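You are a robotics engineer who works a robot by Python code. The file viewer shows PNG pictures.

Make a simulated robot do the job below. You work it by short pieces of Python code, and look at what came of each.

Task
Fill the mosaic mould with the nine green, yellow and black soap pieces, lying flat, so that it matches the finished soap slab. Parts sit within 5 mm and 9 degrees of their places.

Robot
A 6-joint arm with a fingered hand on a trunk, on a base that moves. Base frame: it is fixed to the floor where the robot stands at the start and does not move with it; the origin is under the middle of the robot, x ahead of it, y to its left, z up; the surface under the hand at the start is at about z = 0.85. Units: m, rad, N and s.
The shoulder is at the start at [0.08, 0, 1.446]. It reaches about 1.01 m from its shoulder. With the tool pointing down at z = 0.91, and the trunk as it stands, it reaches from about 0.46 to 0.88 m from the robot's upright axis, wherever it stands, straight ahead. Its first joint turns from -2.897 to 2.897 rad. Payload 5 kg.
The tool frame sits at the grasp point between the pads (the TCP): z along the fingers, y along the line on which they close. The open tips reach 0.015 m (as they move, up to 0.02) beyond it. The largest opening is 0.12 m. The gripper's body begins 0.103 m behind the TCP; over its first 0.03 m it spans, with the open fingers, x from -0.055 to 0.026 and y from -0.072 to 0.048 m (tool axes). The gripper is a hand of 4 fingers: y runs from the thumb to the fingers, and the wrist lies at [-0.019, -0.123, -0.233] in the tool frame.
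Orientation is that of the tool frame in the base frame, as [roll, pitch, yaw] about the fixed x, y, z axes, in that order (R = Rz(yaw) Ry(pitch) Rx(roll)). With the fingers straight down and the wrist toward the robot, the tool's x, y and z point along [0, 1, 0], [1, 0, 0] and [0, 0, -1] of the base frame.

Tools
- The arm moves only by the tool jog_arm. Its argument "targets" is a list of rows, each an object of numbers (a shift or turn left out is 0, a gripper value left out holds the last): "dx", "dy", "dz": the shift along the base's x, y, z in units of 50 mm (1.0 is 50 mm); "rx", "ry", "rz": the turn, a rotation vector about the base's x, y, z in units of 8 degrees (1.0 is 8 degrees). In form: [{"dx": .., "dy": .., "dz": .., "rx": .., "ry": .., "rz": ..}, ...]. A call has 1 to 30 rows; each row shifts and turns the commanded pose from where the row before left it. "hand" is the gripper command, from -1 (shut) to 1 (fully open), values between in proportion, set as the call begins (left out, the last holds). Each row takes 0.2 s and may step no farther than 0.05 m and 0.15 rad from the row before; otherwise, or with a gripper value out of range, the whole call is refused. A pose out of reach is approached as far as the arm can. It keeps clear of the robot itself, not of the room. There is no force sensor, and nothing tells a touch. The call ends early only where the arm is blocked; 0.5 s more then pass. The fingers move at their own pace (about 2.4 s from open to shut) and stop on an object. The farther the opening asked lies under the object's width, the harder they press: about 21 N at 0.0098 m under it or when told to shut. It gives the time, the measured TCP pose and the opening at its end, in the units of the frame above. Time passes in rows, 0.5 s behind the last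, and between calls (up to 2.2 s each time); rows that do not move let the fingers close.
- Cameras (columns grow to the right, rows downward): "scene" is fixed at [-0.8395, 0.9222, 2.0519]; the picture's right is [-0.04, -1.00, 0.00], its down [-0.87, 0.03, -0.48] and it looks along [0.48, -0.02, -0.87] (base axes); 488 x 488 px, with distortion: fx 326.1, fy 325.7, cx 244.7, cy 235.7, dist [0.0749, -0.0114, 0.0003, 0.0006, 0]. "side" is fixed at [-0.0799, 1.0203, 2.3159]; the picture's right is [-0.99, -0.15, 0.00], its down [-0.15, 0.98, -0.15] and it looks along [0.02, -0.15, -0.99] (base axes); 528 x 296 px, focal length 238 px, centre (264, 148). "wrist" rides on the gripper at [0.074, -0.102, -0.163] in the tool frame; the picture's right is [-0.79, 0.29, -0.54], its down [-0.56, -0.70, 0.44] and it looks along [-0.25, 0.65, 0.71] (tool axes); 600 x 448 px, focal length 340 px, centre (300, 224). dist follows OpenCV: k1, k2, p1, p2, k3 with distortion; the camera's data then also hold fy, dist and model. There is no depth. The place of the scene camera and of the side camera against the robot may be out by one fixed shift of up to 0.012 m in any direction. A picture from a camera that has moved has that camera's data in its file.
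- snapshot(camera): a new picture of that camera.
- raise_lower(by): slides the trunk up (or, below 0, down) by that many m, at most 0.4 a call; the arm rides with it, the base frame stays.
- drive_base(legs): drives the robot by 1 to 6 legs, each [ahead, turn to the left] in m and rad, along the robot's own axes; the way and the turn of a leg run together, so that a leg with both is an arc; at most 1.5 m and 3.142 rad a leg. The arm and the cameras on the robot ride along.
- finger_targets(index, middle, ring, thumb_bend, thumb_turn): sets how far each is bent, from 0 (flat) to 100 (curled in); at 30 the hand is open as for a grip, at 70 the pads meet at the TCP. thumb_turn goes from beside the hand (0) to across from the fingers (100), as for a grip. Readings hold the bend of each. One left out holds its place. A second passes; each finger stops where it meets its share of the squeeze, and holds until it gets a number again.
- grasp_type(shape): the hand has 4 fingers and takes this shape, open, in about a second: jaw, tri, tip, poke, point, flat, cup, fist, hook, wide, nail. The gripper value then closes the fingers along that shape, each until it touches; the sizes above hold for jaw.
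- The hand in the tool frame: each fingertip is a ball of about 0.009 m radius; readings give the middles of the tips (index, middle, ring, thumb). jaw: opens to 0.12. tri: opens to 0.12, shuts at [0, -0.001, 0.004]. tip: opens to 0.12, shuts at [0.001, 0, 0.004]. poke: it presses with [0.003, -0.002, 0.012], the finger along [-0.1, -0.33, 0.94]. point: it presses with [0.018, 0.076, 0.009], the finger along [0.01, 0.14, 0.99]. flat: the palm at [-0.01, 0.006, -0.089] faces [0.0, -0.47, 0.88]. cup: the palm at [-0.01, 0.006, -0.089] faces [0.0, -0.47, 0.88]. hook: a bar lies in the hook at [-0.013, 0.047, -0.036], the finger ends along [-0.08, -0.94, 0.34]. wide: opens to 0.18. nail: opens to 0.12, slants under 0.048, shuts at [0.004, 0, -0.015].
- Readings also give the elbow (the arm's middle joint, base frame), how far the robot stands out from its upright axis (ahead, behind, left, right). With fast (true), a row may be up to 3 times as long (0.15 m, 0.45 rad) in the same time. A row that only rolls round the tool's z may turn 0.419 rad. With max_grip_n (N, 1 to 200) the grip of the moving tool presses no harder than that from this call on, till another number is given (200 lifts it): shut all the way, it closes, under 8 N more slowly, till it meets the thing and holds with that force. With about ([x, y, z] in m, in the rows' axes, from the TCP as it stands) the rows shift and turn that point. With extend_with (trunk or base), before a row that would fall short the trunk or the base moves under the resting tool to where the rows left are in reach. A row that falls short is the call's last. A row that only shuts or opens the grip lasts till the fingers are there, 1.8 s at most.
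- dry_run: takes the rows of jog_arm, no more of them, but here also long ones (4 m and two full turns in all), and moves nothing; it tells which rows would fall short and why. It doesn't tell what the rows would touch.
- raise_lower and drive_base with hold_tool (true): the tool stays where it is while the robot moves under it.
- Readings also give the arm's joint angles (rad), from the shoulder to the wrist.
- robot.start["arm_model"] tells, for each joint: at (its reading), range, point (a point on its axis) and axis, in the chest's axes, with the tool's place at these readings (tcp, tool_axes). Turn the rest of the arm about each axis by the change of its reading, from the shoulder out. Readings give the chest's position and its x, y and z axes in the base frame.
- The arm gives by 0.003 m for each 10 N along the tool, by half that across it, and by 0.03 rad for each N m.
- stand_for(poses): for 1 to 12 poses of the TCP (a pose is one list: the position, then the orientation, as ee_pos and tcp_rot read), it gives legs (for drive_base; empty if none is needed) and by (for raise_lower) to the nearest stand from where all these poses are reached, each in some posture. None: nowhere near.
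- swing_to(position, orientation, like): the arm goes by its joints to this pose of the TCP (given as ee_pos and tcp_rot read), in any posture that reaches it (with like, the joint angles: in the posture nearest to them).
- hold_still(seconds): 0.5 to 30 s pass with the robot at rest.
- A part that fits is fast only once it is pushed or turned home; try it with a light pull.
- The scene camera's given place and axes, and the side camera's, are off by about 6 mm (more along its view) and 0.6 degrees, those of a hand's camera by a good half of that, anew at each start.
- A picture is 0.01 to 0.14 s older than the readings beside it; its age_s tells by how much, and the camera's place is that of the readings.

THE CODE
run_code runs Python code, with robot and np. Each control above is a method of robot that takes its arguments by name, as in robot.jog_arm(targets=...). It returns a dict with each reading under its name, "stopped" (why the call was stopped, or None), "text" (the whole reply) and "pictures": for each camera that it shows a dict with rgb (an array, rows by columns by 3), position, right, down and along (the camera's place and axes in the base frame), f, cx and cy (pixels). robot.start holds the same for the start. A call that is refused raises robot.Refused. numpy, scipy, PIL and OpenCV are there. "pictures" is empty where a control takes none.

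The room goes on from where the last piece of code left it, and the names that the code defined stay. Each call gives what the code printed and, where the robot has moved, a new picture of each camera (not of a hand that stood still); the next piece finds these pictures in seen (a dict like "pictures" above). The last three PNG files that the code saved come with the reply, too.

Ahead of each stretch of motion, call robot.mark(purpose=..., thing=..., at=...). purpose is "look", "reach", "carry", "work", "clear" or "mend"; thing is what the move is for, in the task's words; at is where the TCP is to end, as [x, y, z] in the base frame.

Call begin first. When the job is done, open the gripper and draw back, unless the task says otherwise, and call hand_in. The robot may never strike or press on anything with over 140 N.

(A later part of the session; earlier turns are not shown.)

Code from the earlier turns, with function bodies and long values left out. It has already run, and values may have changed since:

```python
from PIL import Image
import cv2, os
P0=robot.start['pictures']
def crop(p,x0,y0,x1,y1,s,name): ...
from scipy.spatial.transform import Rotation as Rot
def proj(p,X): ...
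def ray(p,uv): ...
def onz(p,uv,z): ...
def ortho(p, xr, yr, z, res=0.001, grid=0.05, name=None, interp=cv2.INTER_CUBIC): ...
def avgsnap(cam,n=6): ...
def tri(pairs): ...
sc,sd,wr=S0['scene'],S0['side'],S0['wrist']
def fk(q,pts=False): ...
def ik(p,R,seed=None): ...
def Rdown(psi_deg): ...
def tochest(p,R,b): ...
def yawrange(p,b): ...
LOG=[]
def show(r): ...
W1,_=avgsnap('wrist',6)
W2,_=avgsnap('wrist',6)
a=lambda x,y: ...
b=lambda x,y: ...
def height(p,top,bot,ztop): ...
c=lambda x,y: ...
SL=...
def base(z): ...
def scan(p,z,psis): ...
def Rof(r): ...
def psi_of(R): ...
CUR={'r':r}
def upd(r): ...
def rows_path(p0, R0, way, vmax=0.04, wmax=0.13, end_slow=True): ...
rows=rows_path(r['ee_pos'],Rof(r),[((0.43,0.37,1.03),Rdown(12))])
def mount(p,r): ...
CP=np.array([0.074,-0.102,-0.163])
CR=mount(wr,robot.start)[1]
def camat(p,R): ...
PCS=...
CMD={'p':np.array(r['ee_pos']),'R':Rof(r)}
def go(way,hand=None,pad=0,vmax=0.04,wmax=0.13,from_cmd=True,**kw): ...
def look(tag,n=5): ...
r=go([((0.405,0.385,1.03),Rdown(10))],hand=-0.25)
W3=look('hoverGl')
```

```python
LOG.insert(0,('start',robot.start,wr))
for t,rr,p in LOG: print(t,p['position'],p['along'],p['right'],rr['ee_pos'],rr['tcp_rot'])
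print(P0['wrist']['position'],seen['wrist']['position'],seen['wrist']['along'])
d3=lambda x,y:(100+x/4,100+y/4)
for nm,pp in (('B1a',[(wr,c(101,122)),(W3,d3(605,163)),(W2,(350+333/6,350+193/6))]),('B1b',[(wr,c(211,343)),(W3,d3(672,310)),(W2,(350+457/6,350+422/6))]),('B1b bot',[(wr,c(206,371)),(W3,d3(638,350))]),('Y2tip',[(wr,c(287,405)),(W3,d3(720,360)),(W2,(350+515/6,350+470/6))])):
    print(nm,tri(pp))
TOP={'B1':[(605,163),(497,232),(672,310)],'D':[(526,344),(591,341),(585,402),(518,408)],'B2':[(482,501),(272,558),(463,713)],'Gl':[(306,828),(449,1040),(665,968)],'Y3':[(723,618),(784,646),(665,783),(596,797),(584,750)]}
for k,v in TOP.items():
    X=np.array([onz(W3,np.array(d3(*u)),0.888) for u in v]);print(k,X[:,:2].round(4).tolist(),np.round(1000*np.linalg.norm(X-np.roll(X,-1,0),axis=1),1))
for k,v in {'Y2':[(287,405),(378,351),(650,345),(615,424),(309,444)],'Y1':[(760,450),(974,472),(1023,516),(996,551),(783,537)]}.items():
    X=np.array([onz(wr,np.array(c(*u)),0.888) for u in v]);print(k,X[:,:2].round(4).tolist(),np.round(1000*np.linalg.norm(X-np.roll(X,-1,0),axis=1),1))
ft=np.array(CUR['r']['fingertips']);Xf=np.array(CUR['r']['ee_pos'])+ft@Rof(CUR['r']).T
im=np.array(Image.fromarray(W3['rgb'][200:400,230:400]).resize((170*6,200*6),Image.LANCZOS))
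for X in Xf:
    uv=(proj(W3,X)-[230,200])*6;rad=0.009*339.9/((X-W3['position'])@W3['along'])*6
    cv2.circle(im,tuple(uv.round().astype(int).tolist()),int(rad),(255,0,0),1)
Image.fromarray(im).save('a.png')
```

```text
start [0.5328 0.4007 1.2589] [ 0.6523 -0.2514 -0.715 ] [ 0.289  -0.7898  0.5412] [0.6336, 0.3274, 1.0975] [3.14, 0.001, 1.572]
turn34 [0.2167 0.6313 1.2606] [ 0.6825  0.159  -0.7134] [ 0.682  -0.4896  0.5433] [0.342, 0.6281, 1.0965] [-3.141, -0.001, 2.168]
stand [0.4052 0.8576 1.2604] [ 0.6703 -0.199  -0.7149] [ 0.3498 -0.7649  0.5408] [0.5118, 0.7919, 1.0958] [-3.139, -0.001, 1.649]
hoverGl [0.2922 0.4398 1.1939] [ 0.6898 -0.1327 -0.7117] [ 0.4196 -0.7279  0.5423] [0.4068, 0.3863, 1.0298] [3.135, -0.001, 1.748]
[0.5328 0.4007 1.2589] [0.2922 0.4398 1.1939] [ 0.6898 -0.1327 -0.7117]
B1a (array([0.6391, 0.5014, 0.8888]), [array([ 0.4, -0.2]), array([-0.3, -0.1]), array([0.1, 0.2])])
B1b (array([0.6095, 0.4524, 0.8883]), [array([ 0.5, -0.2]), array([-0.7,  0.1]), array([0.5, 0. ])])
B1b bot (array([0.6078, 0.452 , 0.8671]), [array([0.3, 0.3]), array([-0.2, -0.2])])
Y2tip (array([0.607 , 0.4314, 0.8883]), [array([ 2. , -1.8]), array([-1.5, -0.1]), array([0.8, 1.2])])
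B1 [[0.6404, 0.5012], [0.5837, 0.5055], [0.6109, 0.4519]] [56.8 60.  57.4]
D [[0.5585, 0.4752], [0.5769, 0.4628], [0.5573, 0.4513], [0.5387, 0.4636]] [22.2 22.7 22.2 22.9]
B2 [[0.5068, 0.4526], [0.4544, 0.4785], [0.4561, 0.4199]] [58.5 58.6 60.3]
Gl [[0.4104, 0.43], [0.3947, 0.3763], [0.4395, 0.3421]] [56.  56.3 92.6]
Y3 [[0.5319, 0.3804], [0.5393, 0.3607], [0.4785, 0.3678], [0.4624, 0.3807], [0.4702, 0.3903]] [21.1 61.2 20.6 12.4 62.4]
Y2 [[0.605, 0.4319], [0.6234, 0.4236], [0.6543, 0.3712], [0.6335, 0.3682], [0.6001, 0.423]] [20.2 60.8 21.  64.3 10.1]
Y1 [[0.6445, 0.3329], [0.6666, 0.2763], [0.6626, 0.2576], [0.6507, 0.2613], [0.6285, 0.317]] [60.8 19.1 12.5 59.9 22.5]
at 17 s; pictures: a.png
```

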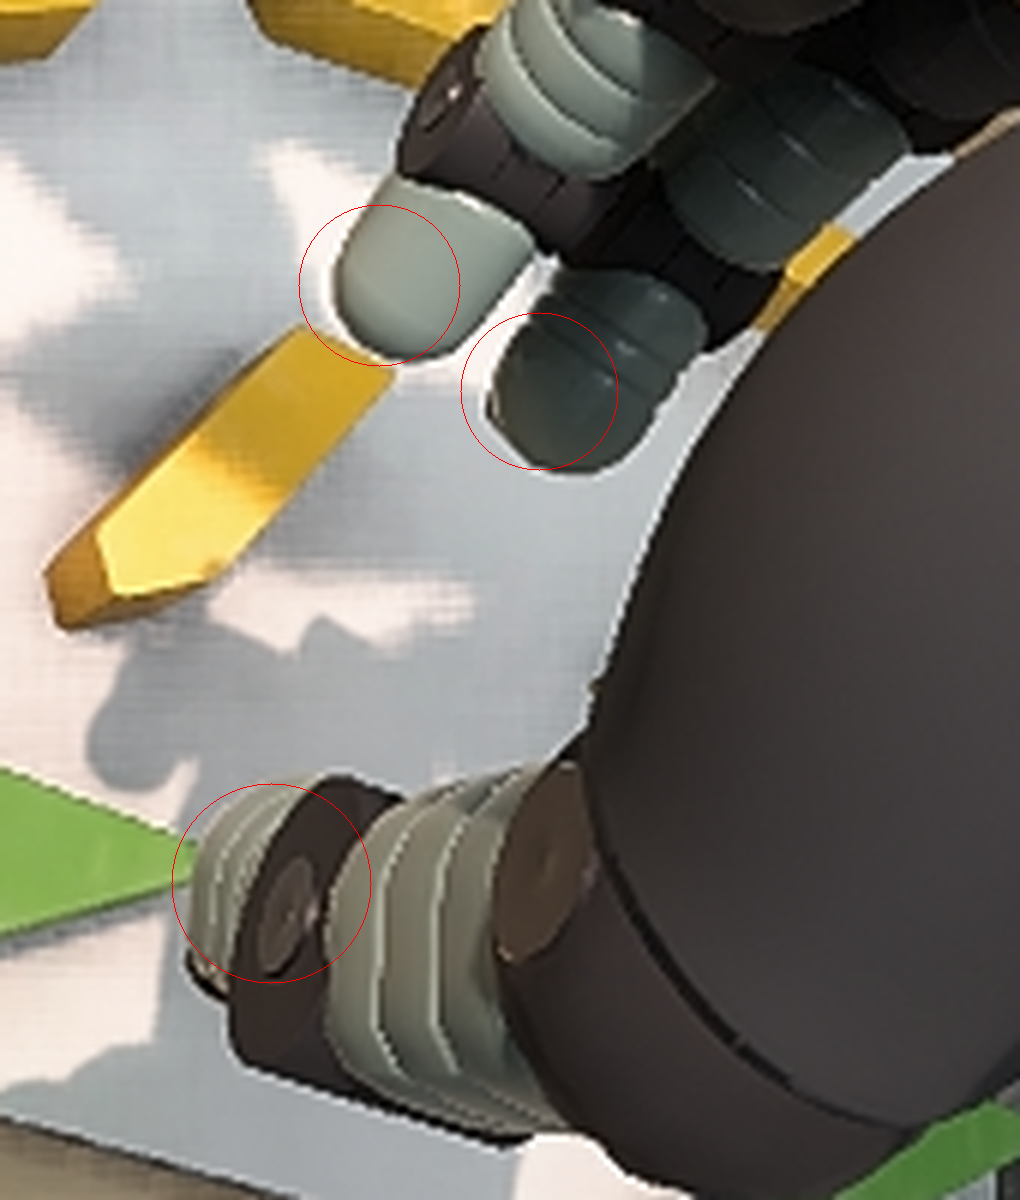

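```python
lib=r'''
import numpy as np, cv2
from scipy.spatial.transform import Rotation as Rot
from scipy.optimize import least_squares
from scipy.ndimage import map_coordinates, gaussian_filter
F=339.9
def inset(P,d):
    P=np.array(P,float);n=len(P);out=[]
    for i in range(n):
        a,b,c=P[i-1],P[i],P[(i+1)%n]
        e1=(b-a)/np.linalg.norm(b-a);e2=(c-b)/np.linalg.norm(c-b)
        n1=np.array([-e1[1],e1[0]]);n2=np.array([-e2[1],e2[0]])
        out.append(b+d*(n1+n2)/(1+n1@n2))
    return np.array(out)
def centroid(P):
    x,y=P[:,0],P[:,1];x1,y1=np.roll(x,-1),np.roll(y,-1);c=x*y1-x1*y
    return np.array([((x+x1)*c).sum(),((y+y1)*c).sum()])/(3*c.sum())
def tiles(W,H,B):
    al=np.arctan2(H,W);du=B/2/np.sin(al);dv=B/2/np.cos(al);a,b=W/2,H/2
    return {'G':np.array([(0,dv),(a-du,b),(-a+du,b)]),'K':np.array([(du,0),(a,-b+dv),(a,b-dv)]),
     'D':np.array([(du,0),(0,dv),(-du,0),(0,-dv)]),
     'L':np.array([(du,0),(a,b-dv),(a,b),(a-du,b),(0,dv)]),
     'R':np.array([(0,-dv),(a-du,-b),(a,-b),(a,-b+dv),(du,0)])}
def shape(kind,S):
    # piece outline in slab axes about its own centroid, and where that centroid lies in the slab
    P=inset(tiles(S['W'],S['H'],S['B'])[kind],S['g']);c=centroid(P);return P-c,c
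def rot2(t): return np.array([[np.cos(t),-np.sin(t)],[np.sin(t),np.cos(t)]])
def place(P,x,y,t): return P@rot2(t).T+[x,y]
def z3(P,z): return np.c_[P,np.full(len(P),z)]
def cproj(C,X):
    d=(X-C[0])@C[1];return np.stack([300+F*d[...,0]/d[...,2],224+F*d[...,1]/d[...,2]],-1)
def hit_prism(C0,X,P,z0,z1,eps=0.0006):
    # is the way from X to C0 blocked by the convex prism (CCW outline P)?
    D=C0-X;t0=np.zeros(len(X));t1=np.ones(len(X))
    E=np.roll(P,-1,0)-P;N=np.c_[E[:,1],-E[:,0]];N/=np.linalg.norm(N,axis=1)[:,None]
    N3=np.r_[np.c_[N,np.zeros(len(N))],[[0,0,1],[0,0,-1]]];d=np.r_[(N*P).sum(1),z1,-z0]-eps
    for n,dd in zip(N3,d):
        den=D@n;num=dd-X@n
        with np.errstate(all='ignore'): t=num/den
        t0=np.where(den<0,np.maximum(t0,t),t0);t1=np.where(den>0,np.minimum(t1,t),t1)
    return t0<t1
def find_edges(img,uv,nrm,rng):
    s=np.arange(-rng-1,rng+1.01,0.25);tg=np.c_[-nrm[:,1],nrm[:,0]]
    prof=0
    for o in (-1,0,1):
        pts=uv[:,None,:]+s[None,:,None]*nrm[:,None,:]+o*tg[:,None,:]-0.5
        prof=prof+np.stack([map_coordinates(img[...,c],[pts[...,1],pts[...,0]],order=1,mode='nearest') for c in range(3)],-1)/3
    g=np.linalg.norm(prof[:,6:]-prof[:,:-6],axis=-1);ss=s[3:-3]
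    k=np.argmax(g*np.exp(-0.5*(ss/(rng*1.0))**2),1);off=np.zeros(len(uv));st=np.zeros(len(uv))
    for i in range(len(uv)):
        j=k[i]
        while 0<j<len(ss)-1 and (g[i,j+1]>g[i,j] or g[i,j-1]>g[i,j]): j+=1 if g[i,j+1]>g[i,j-1] else -1
        if j<=1 or j>=len(ss)-2: continue
        w=np.clip(g[i,max(j-4,0):j+5]-0.6*g[i,j],0,None);off[i]=(w*ss[max(j-4,0):j+5]).sum()/max(w.sum(),1e-9);st[i]=g[i,j]
    return uv+off[:,None]*nrm,st
'''
open('vlib.py','w').write(lib);exec(lib)
S=dict(W=0.148,H=0.0905,B=0.0218,g=0.0013,T=0.022,ztray=0.8665,mx=0.562,my=0.819,mt=np.radians(-61.8),Li=0.1505,Wi=0.0925,ww=0.012,zrim=0.889,zfl=0.877,bl=0.204,bw=0.146,zslab=0.886)
cs=[onz(W1,np.array(a(*SL[k])),0.886) for k in ('c1','c2','c3')]
S['sx'],S['sy']=((cs[0]+cs[2])/2)[:2];S['st']=np.arctan2(*(cs[1]-cs[2])[1::-1])
KIND={'Gl':'G','Gr':'G','B1':'K','B2':'K','D':'D','Y1':'L','Y3':'L','Y2':'R','Y4':'R'}
def kabsch(P,Q):
    pc,qc=P.mean(0),Q.mean(0);A=(P-pc).T@(Q-qc);t=np.arctan2(A[0,1]-A[1,0],A[0,0]+A[1,1]);x=qc-rot2(t)@pc
    return np.r_[x,t],np.sqrt(((place(P,*x,t)-Q)**2).sum(1).mean())
def initpose(kind,Q):
    Q=np.array(Q)[:,:2];P=shape(kind,S)[0]
    if np.sum(Q[:,0]*np.roll(Q[:,1],-1)-np.roll(Q[:,0],-1)*Q[:,1])<0:Q=Q[::-1]
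    res=sorted([kabsch(P,np.roll(Q,i,0)) for i in range(len(P))],key=lambda z:z[1])
    print(kind,[(np.round(np.degrees(z[0][2])),round(z[1]*1000,1)) for z in res[:3]]);return res[0][0]
POSE={}
for k,v in TOP.items(): POSE[k]=initpose(KIND[k],[onz(W3,np.array(d3(*u)),0.888) for u in v])
for k,v in {'Y2':[(287,405),(378,351),(650,345),(615,424),(309,444)],'Y1':[(760,450),(974,472),(1023,516),(996,551),(783,537)]}.items():
    POSE[k]=initpose(KIND[k],[onz(wr,np.array(c(*u)),0.888) for u in v])
for k,v in POSE.items(): S[k+'x'],S[k+'y'],S[k+'t']=v
print(POSE)
# hand masks
def polymask(*polys):
    m=np.zeros((448,600),np.uint8)
    for p in polys: cv2.fillPoly(m,[np.array(p,np.int32)],1)
    return m
M_open=polymask([(228,448),(228,415),(247,396),(252,372),(270,361),(302,340),(308,322),(320,312),(328,285),(352,250),(325,238),(300,215),(304,195),(335,168),(395,128),(420,116),(460,119),(600,160),(600,448),(560,448),(535,400),(490,322),(455,342),(375,400),(345,406),(315,432),(280,448)])
M_45=polymask([(256,345),(268,326),(290,324),(322,322),(330,290),(338,278),(312,282),(305,264),(282,258),(283,236),(296,208),(320,188),(324,172),(340,162),(395,128),(420,116),(460,119),(600,160),(600,448),(560,448),(535,400),(490,322),(455,342),(378,398),(360,405),(330,398),(280,386),(260,374)])
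VIEWS=[]
def addview(tag,r,p,mask,objs):
    VIEWS.append(dict(tag=tag,r=r,p=p,mask=mask,objs=list(objs),img=gaussian_filter(p['rgb'].astype(float),(0.5,0.5,0)),d=np.zeros(6)))
    return VIEWS[-1]
ALL=['mould','slab','Gl','B1','B2','D','Y1','Y2','Y3']
for (t,rr,p),m in zip(LOG,(M_open,M_open,M_open,M_45)): addview(t,rr,p,m,ALL)
def nominal():
    ms=[mount(v['p'],v['r']) for v in VIEWS]
    return np.mean([m[0] for m in ms],0),Rot.from_matrix([m[1] for m in ms]).mean().as_matrix()
CP,CR=nominal();CP=(CP+np.array([0.074,-0.102,-0.163]))/2;print(CP,CR)
def toolpose(v):
    p=v['p'];Rc=np.stack([p['right'],p['down'],p['along']],1)
    R1=Rot.from_matrix(Rc@CR.T).as_matrix();R2=Rof(v['r']);R=Rot.from_matrix([R1,R2]).mean().as_matrix()
    return (p['position']-R1@CP+np.array(v['r']['ee_pos']))/2,R
for v in VIEWS: v['tp']=toolpose(v)
MNT=np.zeros(6)
def cam_tool(m): return CP+m[:3],Rot.from_rotvec(m[3:]).as_matrix()@CR
def tool_of(v,d=None):
    d=v['d'] if d is None else d
    return v['tp'][0]+d[:3],Rot.from_rotvec(d[3:]).as_matrix()@v['tp'][1]
def cam_of(v,m=None,d=None):
    p,R=tool_of(v,d);cp,cr=cam_tool(MNT if m is None else m);return p+R@cp,R@cr
def asdict(v):
    C=cam_of(v);return dict(rgb=v['p']['rgb'],position=C[0],right=C[1][:,0],down=C[1][:,1],along=C[1][:,2],f=F,cx=300.,cy=224.)
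def rect(a,b): return np.array([(a/2,-b/2),(a/2,b/2),(-a/2,b/2),(-a/2,-b/2)])
def ring(P,z): Q=z3(P,z);return np.stack([Q,np.roll(Q,-1,0)],1)
def geom(o,S):
    # edges (n,2,3), prisms
    if o=='mould':
        pl=lambda P:place(P,S['mx'],S['my'],S['mt']);Li,Wi,w=S['Li'],S['Wi'],S['ww']
        I=pl(rect(Li,Wi));O=pl(rect(Li+2*w,Wi+2*w));Bd=pl(rect(S['bl'],S['bw']))
        E=np.concatenate([ring(I,S['zrim']),ring(O,S['zrim']),ring(I,S['zfl']),ring(O,S['zfl']),ring(Bd,S['zfl'])])
        pr=[(pl(rect(Li+2*w,w)+[0,s*(Wi+w)/2]),S['zfl'],S['zrim']) for s in (1,-1)]+[(pl(rect(w,Wi+2*w)+[s*(Li+w)/2,0]),S['zfl'],S['zrim']) for s in (1,-1)]
        return E,pr
    if o=='slab':
        pl=lambda P:place(P,S['sx'],S['sy'],S['st']);t=tiles(S['W'],S['H'],S['B']);z=S['zslab']
        E=[ring(pl(rect(S['W'],S['H'])),z)]+[ring(pl(s*t[k]),z)[[0,2]] for k in 'GK' for s in (1,-1)]
        return np.concatenate(E),[]
    k=o.rstrip("'mn");P=place(shape(KIND[k],S)[0],S[o+'x'],S[o+'y'],S[o+'t']);z0=S['zfl'] if o[-1] in 'mn' else S['ztray']
    return np.concatenate([ring(P,z0+S['T']),ring(P,z0)]),[(P,z0,z0+S['T'])]
def detect(v,rng=3,minst=14,objs=None):
    C=cam_of(v);G={o:geom(o,S) for o in v['objs']};prs=[p for o in G for p in G[o][1]];obs={}
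    for o in (objs or v['objs']):
        E=G[o][0];I=[];U=[]
        for i,(A,B) in enumerate(E):
            if min((A-C[0])@C[1][:,2],(B-C[0])@C[1][:,2])<0.03: continue
            ua,ub=cproj(C,A),cproj(C,B);L=np.linalg.norm(ub-ua);L3=np.linalg.norm(B-A)
            if L<6: continue
            mg=min(0.3,0.003/L3+1/L);f=np.linspace(mg,1-mg,int(np.clip(L/3,2,25)));X=A+f[:,None]*(B-A);uv=cproj(C,X)
            ok=(uv[:,0]>4)&(uv[:,0]<596)&(uv[:,1]>4)&(uv[:,1]<444)
            ok[ok]=v['mask'][uv[ok,1].astype(int),uv[ok,0].astype(int)]==0
            for p in prs: ok&=~hit_prism(C[0],X,*p,eps=0.0003)
            t=(ub-ua)/L;n=np.array([-t[1],t[0]])
            # skip edges with a close parallel twin (top against foot)
            if o!='slab':
                h=(S['zrim']-S['zfl']) if o=='mould' else S['T'];top=abs(A[2]-E[0,0,2])<1e-6
                sep=np.abs((cproj(C,X+[0,0,-h if top else h])-uv)@n)
                ok&=sep>(1.0 if top else 3.5)
                if top:
                    vis=np.ones(len(X),bool)
                    for p in prs: vis&=~hit_prism(C[0],X-[0,0,h],*p,eps=0.0003)
                    ok&=~(vis&(sep<3))
            if not ok.any(): continue
            u2,st=find_edges(v['img'],uv[ok],np.tile(n,(ok.sum(),1)),rng)
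            for u,s in zip(u2,st):
                if s>minst: I.append(i);U.append(u)
        if I: obs[o]=(np.array(I),np.array(U))
    if objs: v.setdefault('obs',{}).update(obs)
    else: v['obs']=obs
def edge_res(C,E,I,U):
    a_=cproj(C,E[I,0]);b_=cproj(C,E[I,1]);t=b_-a_;t/=np.linalg.norm(t,axis=1)[:,None]
    return (U[:,0]-a_[:,0])*-t[:,1]+(U[:,1]-a_[:,1])*t[:,0]
TIPS=[(np.array(CUR['r']['fingertips'][0]),np.array([230+410/6,200+284/6])),(np.array(CUR['r']['fingertips'][1]),np.array([230+570/6,200+395/6]))]
PRI=dict(W=.003,H=.003,B=.002,g=.001,T=.003,ww=.001)
def solve(keys,views,mnt=True,vd=True,sig=0.7,verbose=True):
    global MNT
    sc_=np.array([0.02 if k.endswith('t') and k!='T' else 0.001 for k in keys]);x0=np.array([S[k] for k in keys])
    s6=np.array([.001]*3+[.003]*3);n=len(keys)
    def unpack(x):
        T=dict(S);T.update(zip(keys,x0+x[:n]*sc_));j=n
        m=MNT
        if mnt: m=x[j:j+6]*s6;j+=6
        ds=[x[j+6*i:j+6*i+6]*s6 if vd else v['d'] for i,v in enumerate(views)]
        return T,m,ds
    def f(x):
        T,m,ds=unpack(x);G={};out=[]
        for v,d in zip(views,ds):
            C=cam_of(v,m,d)
            for o,(I,U) in v['obs'].items():
                if o not in G: G[o]=geom(o,T)[0]
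                e=edge_res(C,G[o],I,U)/0.5
                out.append(np.sign(e)*np.sqrt(np.log1p(e*e))*0.5/sig*0.6)
            if vd: out.append(d/np.array([.0006]*3+[.0013]*3))
        if mnt:
            out.append(m/np.array([.003]*3+[.005]*3));ct=cam_tool(m)
            for X,u in TIPS: out.append((cproj(ct,X)-u)/0.9)
        out.append(x[:n]/30)
        return np.concatenate(out)
    xi=np.r_[np.zeros(n),MNT/s6 if mnt else [],np.concatenate([v['d']/s6 for v in views]) if vd else []]
    s=least_squares(f,xi,max_nfev=25,diff_step=None)
    T,m,ds=unpack(s.x);S.update(T);MNT=m
    for v,d in zip(views,ds): v['d']=d
    if verbose:
        cov=np.linalg.pinv(s.jac.T@s.jac);sd_=np.sqrt(np.diag(cov))
        print({k:('%.1f+-%.1f'%((np.degrees(S[k]),np.degrees(sd_[i]*sc_[i])) if sc_[i]>0.01 else (S[k]*1000,sd_[i]))) for i,k in enumerate(keys)})
        if mnt: print('mount mm',MNT[:3]*1000,'deg',np.degrees(MNT[3:]),'sd',sd_[n:n+6],'tips',[np.round(cproj(cam_tool(MNT),X)-u,1) for X,u in TIPS])
        for v in views:
            e=np.concatenate([edge_res(cam_of(v),geom(o,S)[0],*v['obs'][o]) for o in v['obs']] or [[0]])
            print(v['tag'],len(e),'med %.2f'%np.median(np.abs(e)),'d',np.round(v['d']*1000,1))
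def overlay(v,box,s,name,objs=None,pts=True):
    x0,y0,x1,y1=box;im=np.array(Image.fromarray(v['p']['rgb'][y0:y1,x0:x1]).resize(((x1-x0)*s,(y1-y0)*s),Image.LANCZOS));C=cam_of(v)
    for o in (objs or v['objs']):
        for A,B in geom(o,S)[0]:
            if min((A-C[0])@C[1][:,2],(B-C[0])@C[1][:,2])<0.03: continue
            u=((cproj(C,np.array([A,B]))-[x0,y0])*s*16-8).round().astype(int).tolist();cv2.line(im,tuple(u[0]),tuple(u[1]),(255,0,0),1,cv2.LINE_AA,4)
        if pts and o in v.get('obs',{}):
            for u in v['obs'][o][1]: cv2.circle(im,tuple(((u-[x0,y0])*s).astype(int).tolist()),2,(0,255,255),-1)
    Image.fromarray(im).save(name)
PK=lambda os:[o+s for o in os for s in 'xyt']
GK=['W','H','B','g','T','ztray','mx','my','mt','Li','Wi','ww','zrim','zfl','bl','bw','zslab','sx','sy','st']
import time;t0=time.time()
for rng in (4,3,2):
    for v in VIEWS: detect(v,rng)
    solve(GK+PK(ALL[2:]),VIEWS,verbose=rng==2)
print(time.time()-t0)
overlay(VIEWS[3],(140,120,340,380),5,'a.png');overlay(VIEWS[1],(0,100,340,290),4,'b.png');overlay(VIEWS[2],(50,220,530,448),3,'c.png')
```

```text
K [(np.float64(-153.0), np.float64(0.4)), (np.float64(-33.0), np.float64(1.8)), (np.float64(87.0), np.float64(2.0))]
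D [(np.float64(178.0), np.float64(0.7)), (np.float64(-2.0), np.float64(0.7)), (np.float64(88.0), np.float64(7.2))]
K [(np.float64(-57.0), np.float64(0.4)), (np.float64(-177.0), np.float64(1.4)), (np.float64(63.0), np.float64(1.5))]
G [(np.float64(-72.0), np.float64(2.0)), (np.float64(157.0), np.float64(28.8)), (np.float64(59.0), np.float64(28.9))]
L [(np.float64(141.0), np.float64(1.2)), (np.float64(-20.0), np.float64(21.6)), (np.float64(-58.0), np.float64(21.6))]
R [(np.float64(153.0), np.float64(1.3)), (np.float64(-8.0), np.float64(21.8)), (np.float64(-46.0), np.float64(21.9))]
L [(np.float64(-100.0), np.float64(1.1)), (np.float64(98.0), np.float64(20.7)), (np.float64(60.0), np.float64(22.1))]
{'B1': array([ 0.6117,  0.4862, -2.6669]), 'D': array([0.5578, 0.4632, 3.1122]), 'B2': array([ 0.4725,  0.4503, -1.    ]), 'Gl': array([ 0.4149,  0.3828, -1.2518]), 'Y3': array([0.5018, 0.3752, 2.4583]), 'Y2': array([0.6261, 0.399 , 2.6684]), 'Y1': array([ 0.6487,  0.2941, -1.7527])}
[ 0.0737 -0.1018 -0.1633] [[-0.7894 -0.5596 -0.2522]
 [ 0.2882 -0.7007  0.6526]
 [-0.5419  0.4425  0.7145]]
{'W': '148.0+-1.9', 'H': '90.8+-1.2', 'B': '21.6+-0.4', 'g': '0.4+-0.2', 'T': '22.7+-0.3', 'ztray': '862.7+-1.8', 'mx': '559.3+-1.6', 'my': '819.7+-0.9', 'mt': '-61.6+-0.1', 'Li': '151.0+-0.5', 'Wi': '93.2+-0.4', 'ww': '11.8+-0.2', 'zrim': '885.5+-1.8', 'zfl': '871.1+-1.8', 'bl': '209.0+-0.7', 'bw': '150.3+-0.7', 'zslab': '881.6+-5.4', 'sx': '317.3+-2.1', 'sy': '827.1+-2.7', 'st': '20.7+-0.2', 'Glx': '413.7+-1.3', 'Gly': '384.3+-1.0', 'Glt': '-71.5+-0.4', 'B1x': '608.1+-1.5', 'B1y': '488.2+-0.9', 'B1t': '-152.8+-0.5', 'B2x': '469.9+-1.3', 'B2y': '452.5+-0.8', 'B2t': '-57.2+-0.5', 'Dx': '554.9+-1.5', 'Dy': '465.7+-0.8', 'Dt': '178.3+-1.9', 'Y1x': '647.7+-1.4', 'Y1y': '294.8+-1.0', 'Y1t': '-99.8+-0.6',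 'Y2x': '625.0+-1.4', 'Y2y': '399.8+-0.9', 'Y2t': '152.3+-0.4', 'Y3x': '499.6+-1.4', 'Y3y': '377.3+-0.8', 'Y3t': '141.2+-0.7'}
mount mm [1.0801 0.0431 1.4276] deg [ 0.2927 -0.0032 -0.1407] sd [0.8121 1.3809 1.5359 0.8211 0.5787 0.5881] tips [array([-0.1,  0.3]), array([ 0. , -0.2])]
start 209 med 0.12 d [ 0.4 -0.1  0.  -0.1 -0.5  0.1]
turn34 552 med 0.11 d [ 0.1  0.  -0.1 -0.3  0.4  0.3]
stand 322 med 0.11 d [-0.1 -0.3  0.2 -0.3 -0.1 -0.6]
hoverGl 369 med 0.07 d [-0.4  0.4 -0.2  0.3  0.4  0.3]
26.961308479309082
at 17 s; pictures: a.png, b.png, c.png
```

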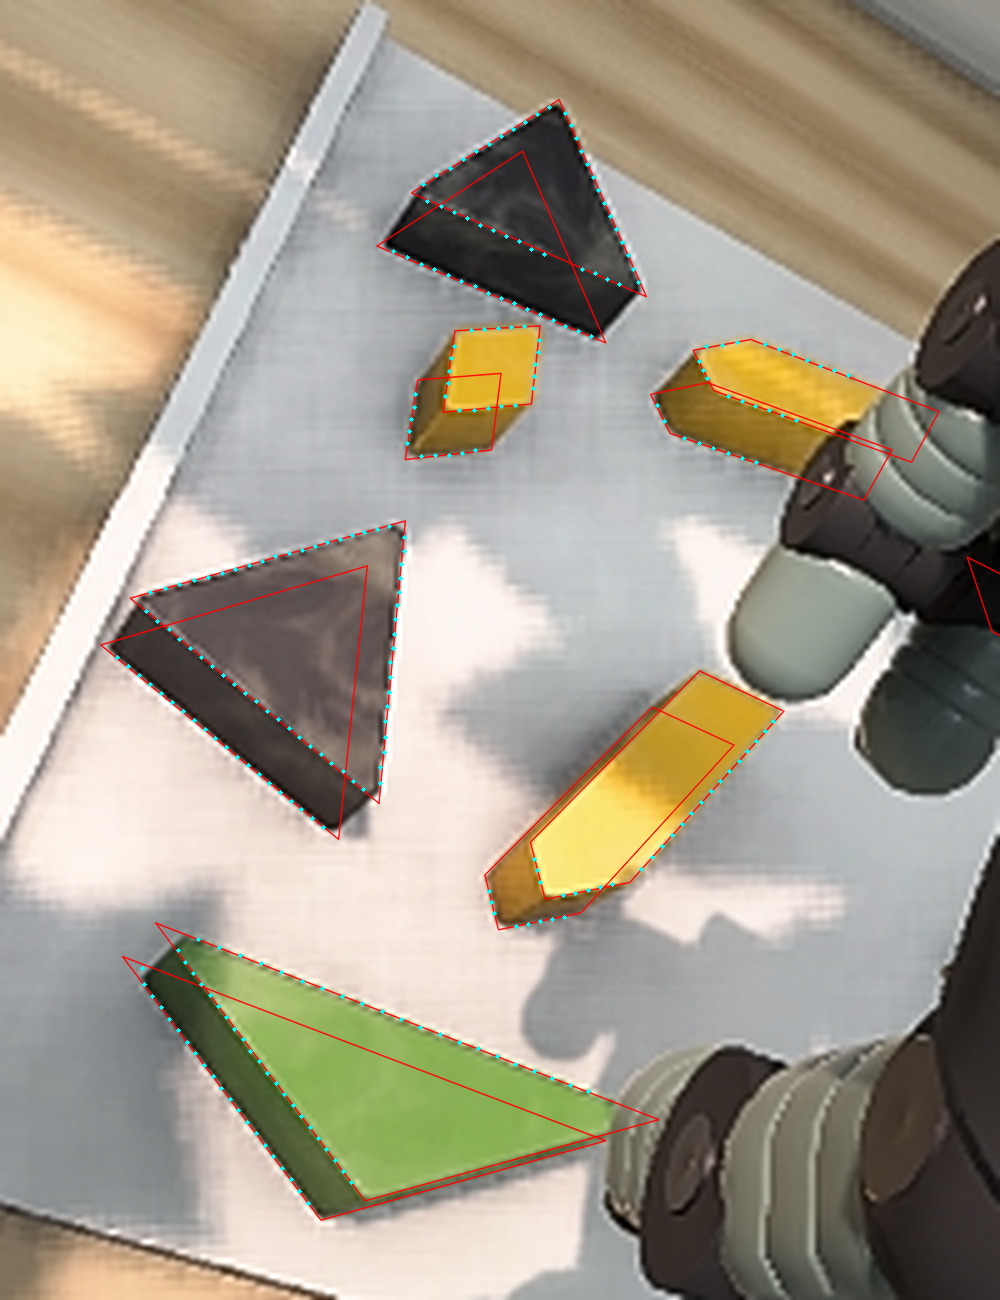

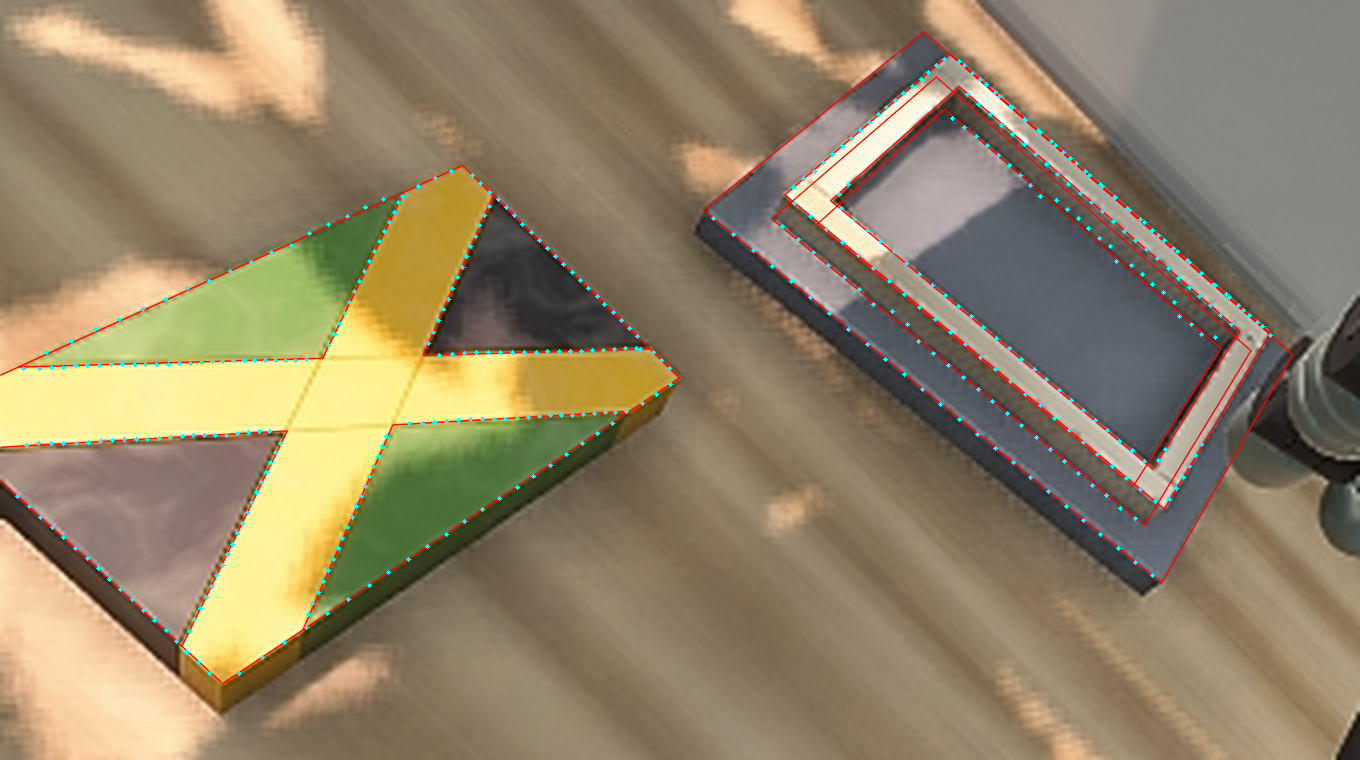

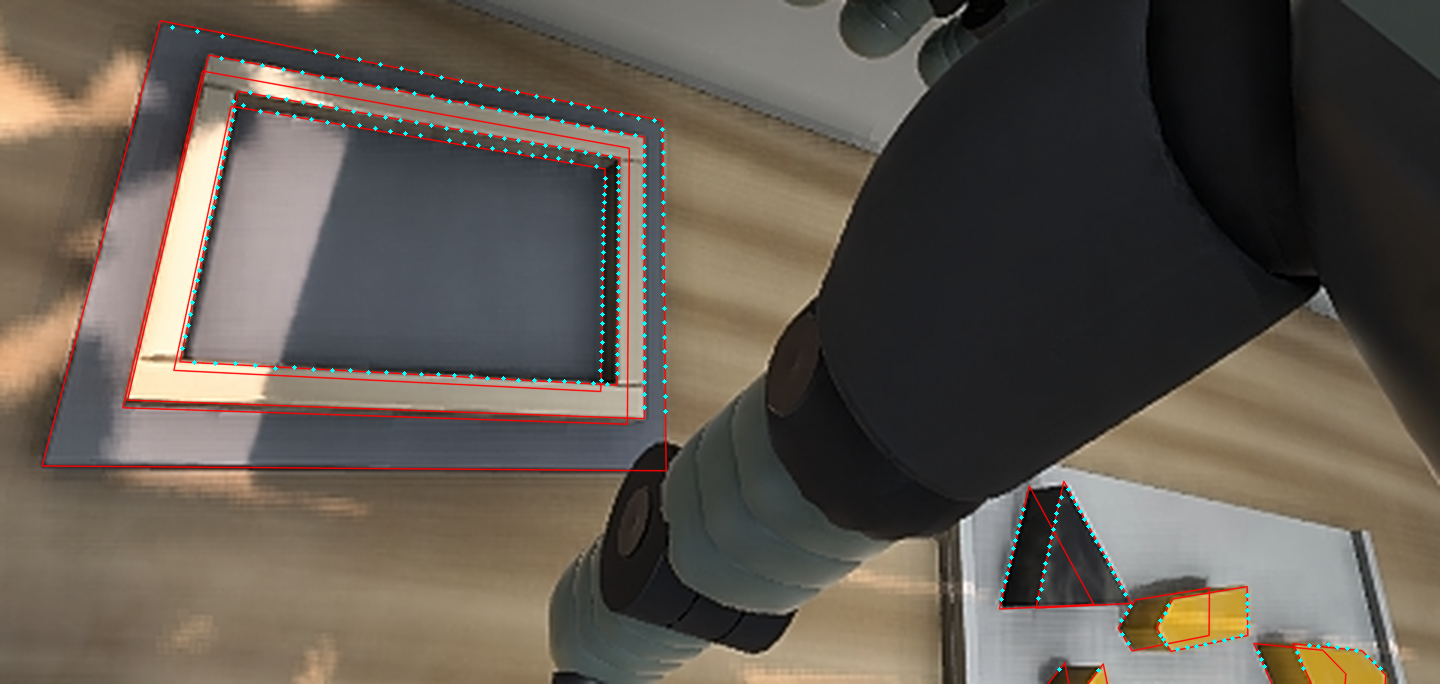

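```python
def Rtool(psi,tilt=0,roll=0): return Rdown(psi)@Rot.from_euler('xy',[tilt,roll],degrees=True).as_matrix()
HIST=[]
def rebase(v,w=0.7):
    p,R=tool_of(v);e=p-CMD['p'];er=Rot.from_matrix(R@CMD['R'].T).as_rotvec()
    print('true-cmd',np.round(e*1000,1),np.round(np.degrees(er),2));HIST.append((v['tag'],e,er))
    CMD['p']=CMD['p']+w*e;CMD['R']=Rot.from_rotvec(w*er).as_matrix()@CMD['R']
def newview(tag,mask,objs,n=5):
    p=look(tag,n);v=addview(tag,CUR['r'],p,mask,objs);v['tp']=toolpose(v);return v
rebase(VIEWS[3],0.8)
PG,cG=shape('G',S);print(PG*1000,cG*1000)
def grasp_pose(o,loc,dirdeg,depth,tilt,zb=0.0045,z0=None):
    # loc: point between the pads in the piece's axes; dirdeg: tool y in the piece's axes; depth of ball middles under the top
    xy=place(np.array([loc]),S[o+'x'],S[o+'y'],S[o+'t'])[0];R=Rtool(np.degrees(S[o+'t'])+dirdeg,tilt)
    z=(S['ztray'] if z0 is None else z0)+S['T']-depth
    return np.r_[xy,z]-R@[0,0,zb],R
pg,Rg=grasp_pose('Gl',(0,(PG[0,1]+PG[1,1])/2),90,0.0045,-2.5);print(pg,psi_of(Rg))
robot.mark(purpose='reach',thing='green soap piece',at=pg.tolist())
r=go([(pg+[0,0,0.04],Rg),(pg,Rg)],vmax=0.03)
print(r['fingertips'])
v=newview('atGl',M_45,['Gl','B1','B2','D','Y3','Y2'])
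detect(v,5);overlay(v,(60,60,420,420),3,'a.png')
```

```text
true-cmd [1.  1.2 0.2] [ 0.13 -0.28  0.13]
[[  0.     -21.2302]
 [ 51.9345  10.6151]
 [-51.9345  10.6151]] [ 0.     34.3601]
[0.4085 0.3825 0.8854] 18.464862086952397
t 18.8 rows 6 pos [0.4066, 0.3843, 0.884] psi 18.6 err mm [-1.9  1.8 -1.4] deg [-0.24  0.35  0.11] open 0.0449 stopped None chest z 1.4453
[[0.0111, 0.0319, 0.0056], [-0.0112, 0.0316, 0.0048], [-0.0327, -0.0076, -0.0651], [0.0001, -0.0334, 0.0032]]
at 19 s; pictures: scene, wrist, side, a.png
```

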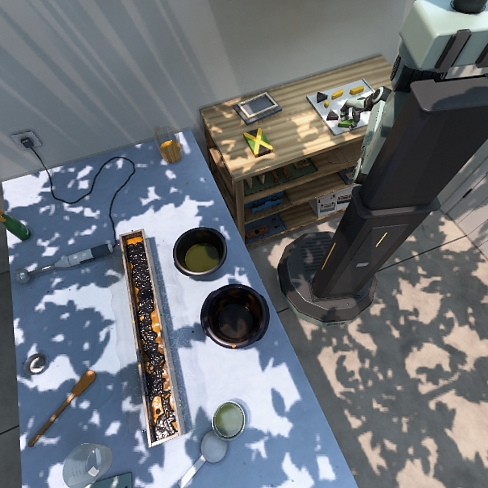

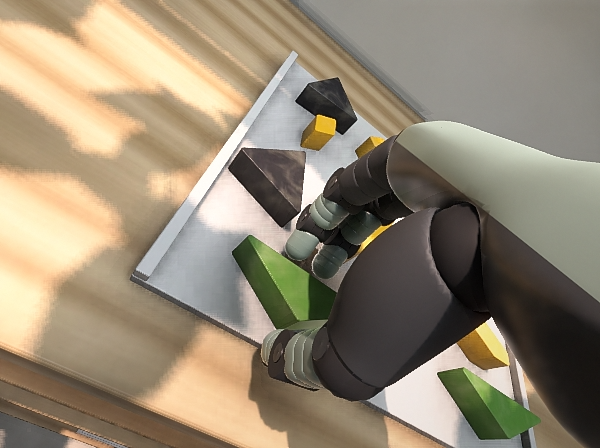

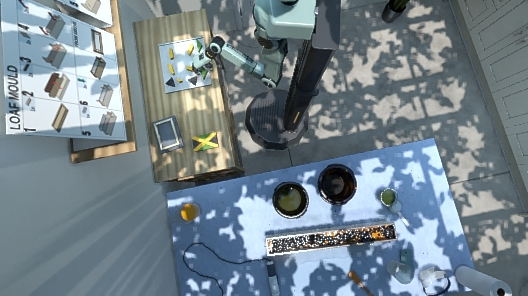

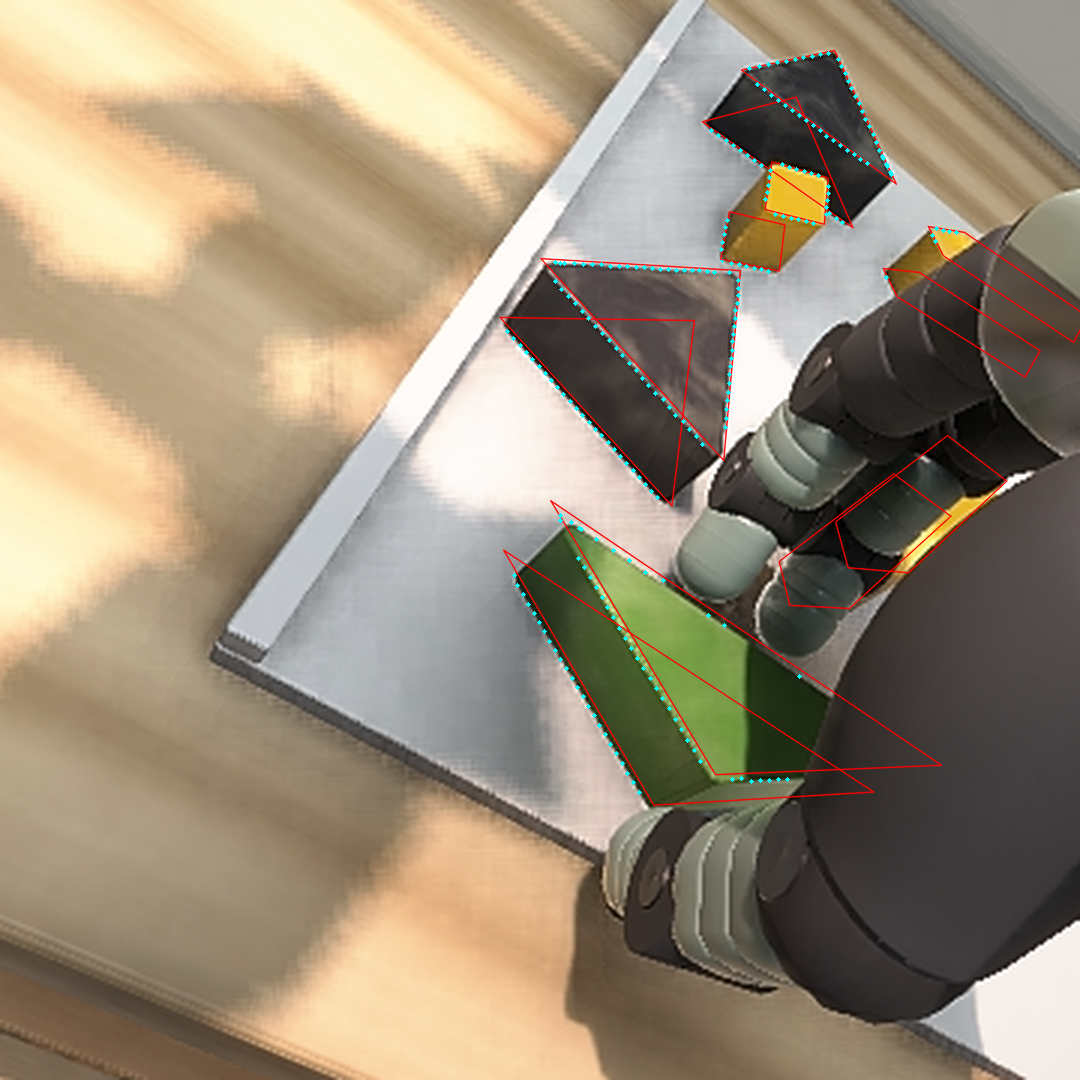

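```python
def deps(o):
    if o=='mould': return {'mx','my','mt','Li','Wi','ww','zrim','zfl','bl','bw'}
    if o=='slab': return {'sx','sy','st','W','H','B','zslab'}
    return {o+'x',o+'y',o+'t','W','H','B','g','T','zfl' if o[-1] in 'mn' else 'ztray'}
EXTRA=[]
def solve(keys,views,mnt=True,vd=True,verbose=True,it=6,pv=None):
    global MNT
    n=len(keys);sc_=np.array([0.02 if (k.endswith('t') and k!='T') else 0.001 for k in keys]);x0=np.array([S[k] for k in keys])
    s6=np.array([.001]*3+[.003]*3);N=n+6+6*len(views);h=1e-3
    for _ in range(it):
        A=np.zeros((N,N));b_=np.zeros(N);G={};Gd={}
        def acc(idx,J,e,w):
            A[np.ix_(idx,idx)]+=J.T@(J*w[:,None]);b_[idx]-=J.T@(w*e)
        for vi,v in enumerate(views):
            C=cam_of(v);Cs=[cam_of(v,MNT+h*s6*np.eye(6)[j]) for j in range(6)]+[cam_of(v,None,v['d']+h*s6*np.eye(6)[j]) for j in range(6)]
            vidx=list(range(n+6+6*vi,n+12+6*vi))
            for o,(I,U) in v['obs'].items():
                if o not in G:
                    G[o]=geom(o,S)[0];Gd[o]=[(i,geom(o,{**S,k:S[k]+h*sc_[i]})[0]) for i,k in enumerate(keys) if k in deps(o)]
                e=edge_res(C,G[o],I,U)
                J=np.stack([edge_res(C,E,I,U)-e for _,E in Gd[o]]+[edge_res(c_,G[o],I,U)-e for c_ in Cs],1)/h
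                acc([i for i,_ in Gd[o]]+list(range(n,n+6))+vidx,J,e,0.8/(1+(e/0.6)**2))
            acc(vidx,np.eye(6),v['d']/s6,(s6/np.array([.0006]*3+[.0013]*3))**2*(1 if vd else 1e8))
        midx=list(range(n,n+6));acc(midx,np.eye(6),MNT/s6,(s6/np.array([.003]*3+[.005]*3))**2)
        for X,u in TIPS:
            e=cproj(cam_tool(MNT),X)-u;J=np.stack([cproj(cam_tool(MNT+h*s6*np.eye(6)[j]),X)-u-e for j in range(6)],1)/h
            acc(midx,J,e,np.ones(2)/0.9**2)
        for fn,sg in EXTRA:
            e=np.array([fn(S)]);J=np.array([[(fn({**S,k:S[k]+h*sc_[i]})-e[0])/h for i,k in enumerate(keys)]])
            if n: acc(list(range(n)),J,e,np.ones(1)/sg**2)
        if not mnt: A[midx,midx]+=1e9
        A[range(n),range(n)]+=1/30**2
        dx=np.linalg.solve(A,b_)
        for i,k in enumerate(keys): S[k]+=dx[i]*sc_[i]
        MNT=MNT+dx[n:n+6]*s6
        for vi,v in enumerate(views): v['d']=v['d']+dx[n+6+6*vi:n+12+6*vi]*s6
        if np.abs(dx).max()<0.01: break
    if verbose:
        sd_=np.sqrt(np.diag(np.linalg.inv(A)))
        print(' '.join(k+'=%.1f(%.1f)'%((np.degrees(S[k]),np.degrees(sd_[i]*sc_[i])) if sc_[i]>0.01 else (S[k]*1000,sd_[i])) for i,k in enumerate(keys)))
        if mnt: print('mount mm',MNT[:3]*1000,'deg',np.degrees(MNT[3:]),'sd',sd_[n:n+6].round(1),'tips',np.round([cproj(cam_tool(MNT),X)-u for X,u in TIPS],1).tolist())
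        for v in (pv or views[-3:]):
            e=np.concatenate([edge_res(cam_of(v),geom(o,S)[0],*v['obs'][o]) for o in v['obs']] or [[0]])
            print(v['tag'],len(e),'med %.2f'%np.median(np.abs(e)),'d',np.round(v['d']*1000,1))
M_45=polymask([(256,345),(268,326),(290,324),(322,322),(330,290),(338,278),(312,282),(305,264),(282,258),(283,236),(296,208),(320,188),(324,172),(340,162),(395,128),(420,116),(460,119),(600,160),(600,448),(560,448),(535,400),(490,322),(455,342),(378,398),(360,405),(330,398),(280,386),(260,374)])
v=VIEWS[-1]
crop(v['p'],420,300,560,448,7,'a.png')
for rng in (3,2):
    detect(v,rng);solve(GK+PK(ALL[2:]),VIEWS,verbose=rng==2)
def inhand(v,o):
    p,R=tool_of(v);z0=S['zfl'] if o[-1] in 'mn' else S['ztray']
    return R.T@(np.array([S[o+'x'],S[o+'y'],z0+S['T']])-p),np.degrees(S[o+'t'])-psi_of(R)
print(inhand(v,'Gl'),tool_of(v)[0],pg)
ortho(asdict(v),(0.42,0.58),(0.14,0.32),S['ztray']+S['T'],0.0002,grid=0.01,name='b.png')
```

```text
W=147.8(1.7) H=90.7(1.1) B=21.5(0.3) g=0.4(0.2) T=22.8(0.2) ztray=861.4(1.6) mx=559.7(1.5) my=819.4(0.8) mt=-61.6(0.1) Li=151.1(0.4) Wi=93.1(0.3) ww=11.8(0.2) zrim=884.2(1.6) zfl=869.8(1.6) bl=209.0(0.6) bw=150.1(0.6) zslab=881.1(4.8) sx=317.5(2.0) sy=826.8(2.4) st=20.7(0.2) Glx=413.9(1.2) Gly=383.7(0.7) Glt=-71.5(0.3) B1x=608.2(1.4) B1y=487.7(0.8) B1t=-152.9(0.4) B2x=470.1(1.3) B2y=452.0(0.6) B2t=-57.3(0.3) Dx=555.3(1.3) Dy=465.2(0.7) Dt=178.2(1.3) Y1x=647.8(1.3) Y1y=294.2(0.9) Y1t=-99.9(0.6) Y2x=625.2(1.3) Y2y=399.3(0.8) Y2t=152.3(0.4) Y3x=499.9(1.3) Y3y=376.9(0.7) Y3t=141.2(0.7)
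mount mm [0.72   1.1732 1.9336] deg [ 0.4389  0.0029 -0.1177] sd [0.8 1.2 1.5 0.6 0.5 0.6] tips [[-0.2, 0.2], [0.1, -0.2]]
stand 322 med 0.11 d [-0.1 -0.2  0.1 -0.3 -0.1 -0.5]
hoverGl 369 med 0.08 d [-0.8  0.3 -0.1  0.2  0.3  0.3]
atGl 254 med 0.10 d [ 0.6  0.2  0.  -0.1  0.5  0.1]
(array([-0.0025,  0.0052,  0.0002]), np.float64(-90.1221653846095)) [0.4082 0.3844 0.8842] [0.4085 0.3825 0.8854]
at 19 s; pictures: a.png, b.png
```

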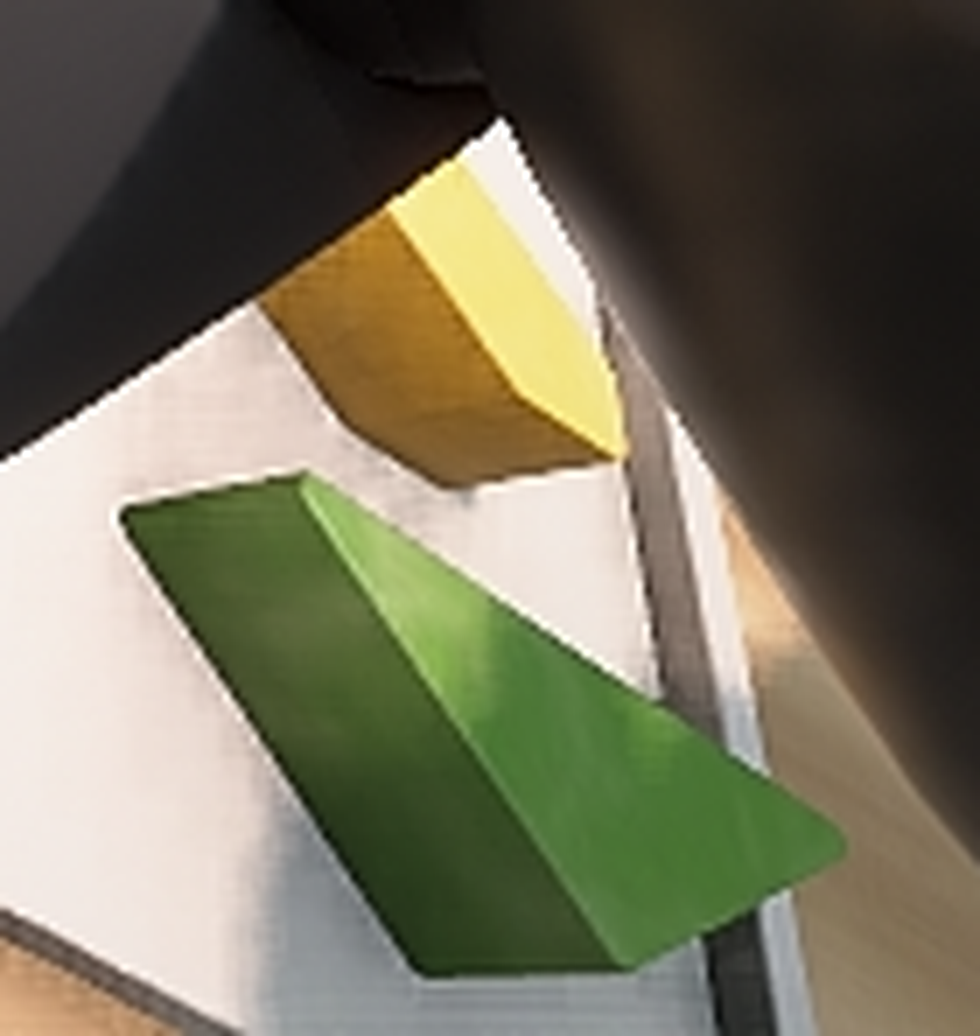

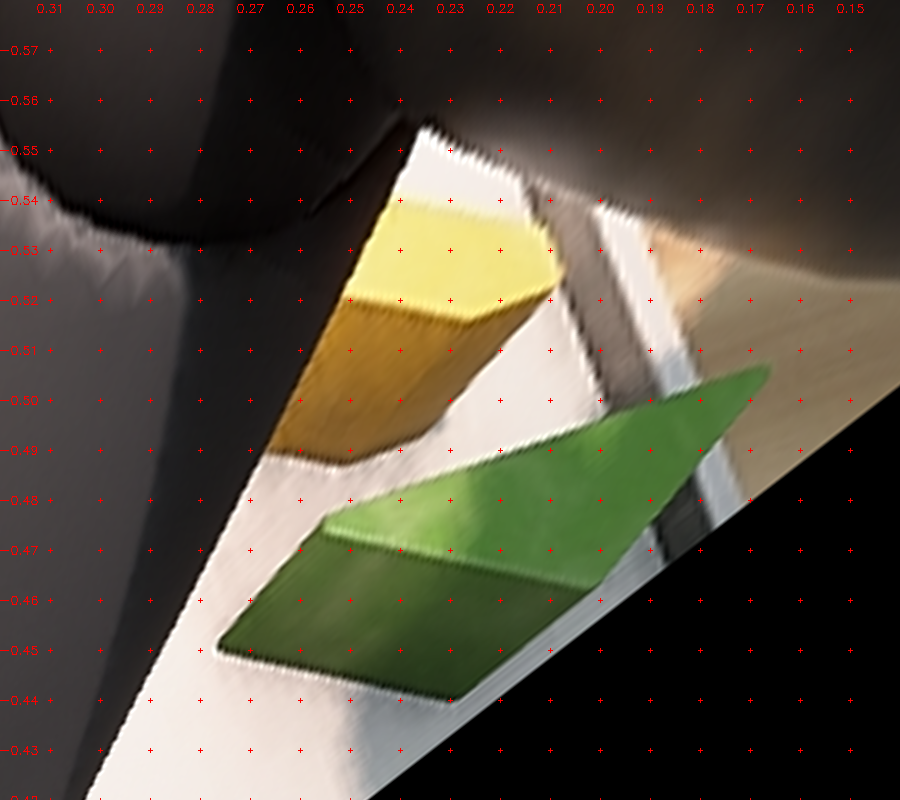

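```python
v=VIEWS[-1]
POSE['Gr']=initpose('G',[(0.4755,0.2585),(0.462,0.2015),(0.5085,0.162)])
for s_,x in zip('xyt',POSE['Gr']): S['Gr'+s_]=x
PR=shape('R',S)[0];t4=np.radians(-100+31.5);S['Y4t']=t4;S['Y4x'],S['Y4y']=np.array([0.5235,0.2075])-rot2(t4)@PR[2]
v['objs']+=['Gr','Y4'];VIEWS[3]['objs']+=['Gr']
for rng in (5,3,2):
    detect(v,rng,objs=['Gr','Y4']);solve(PK(['Gr','Y4']),[v],mnt=False,verbose=rng==2)
overlay(v,(420,300,560,448),6,'a.png')
rebase(v,1.0)
pg,Rg=grasp_pose('Gl',(0,(PG[0,1]+PG[1,1])/2),90,0.0043,-2.5)
print(pg-CMD['p'])
r=go([(pg,CMD['R'])])
v=newview('atGl2',M_45,['Gl','B1','B2','D','Gr','Y4'])
for rng in (4,2): detect(v,rng);solve([],[v],mnt=False,verbose=rng==2)
print(inhand(v,'Gl'),tool_of(v)[0]-pg)
```

```text
G [(np.float64(-71.0), np.float64(1.1)), (np.float64(155.0), np.float64(31.8)), (np.float64(61.0), np.float64(32.6))]
Grx=481.9(0.4) Gry=208.4(0.6) Grt=-70.9(0.4) Y4x=530.2(0.7) Y4y=246.1(0.9) Y4t=-68.2(1.8)
atGl 381 med 0.09 d [ 0.6  0.2 -0.   0.1  0.5  0.1]
true-cmd [-0.2  1.9 -1.2] [-0.17  0.4   0.14]
[ 0.0005 -0.0024  0.0002]
t 19.2 rows 1 pos [0.4082, 0.3809, 0.8848] psi 18.6 err mm [-0.5 -1.1  0.4] deg [-0.06 -0.05 -0.03] open 0.0449 stopped None chest z 1.4453

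atGl2 373 med 0.09 d [-0.2  0.4 -0.3  0.5  0.1 -0.1]
(array([0.0005, 0.0065, 0.0003]), np.float64(-90.05708016651435)) [-0.0008 -0.0008 -0.0001]
at 19 s; pictures: scene, wrist, side, a.png
```

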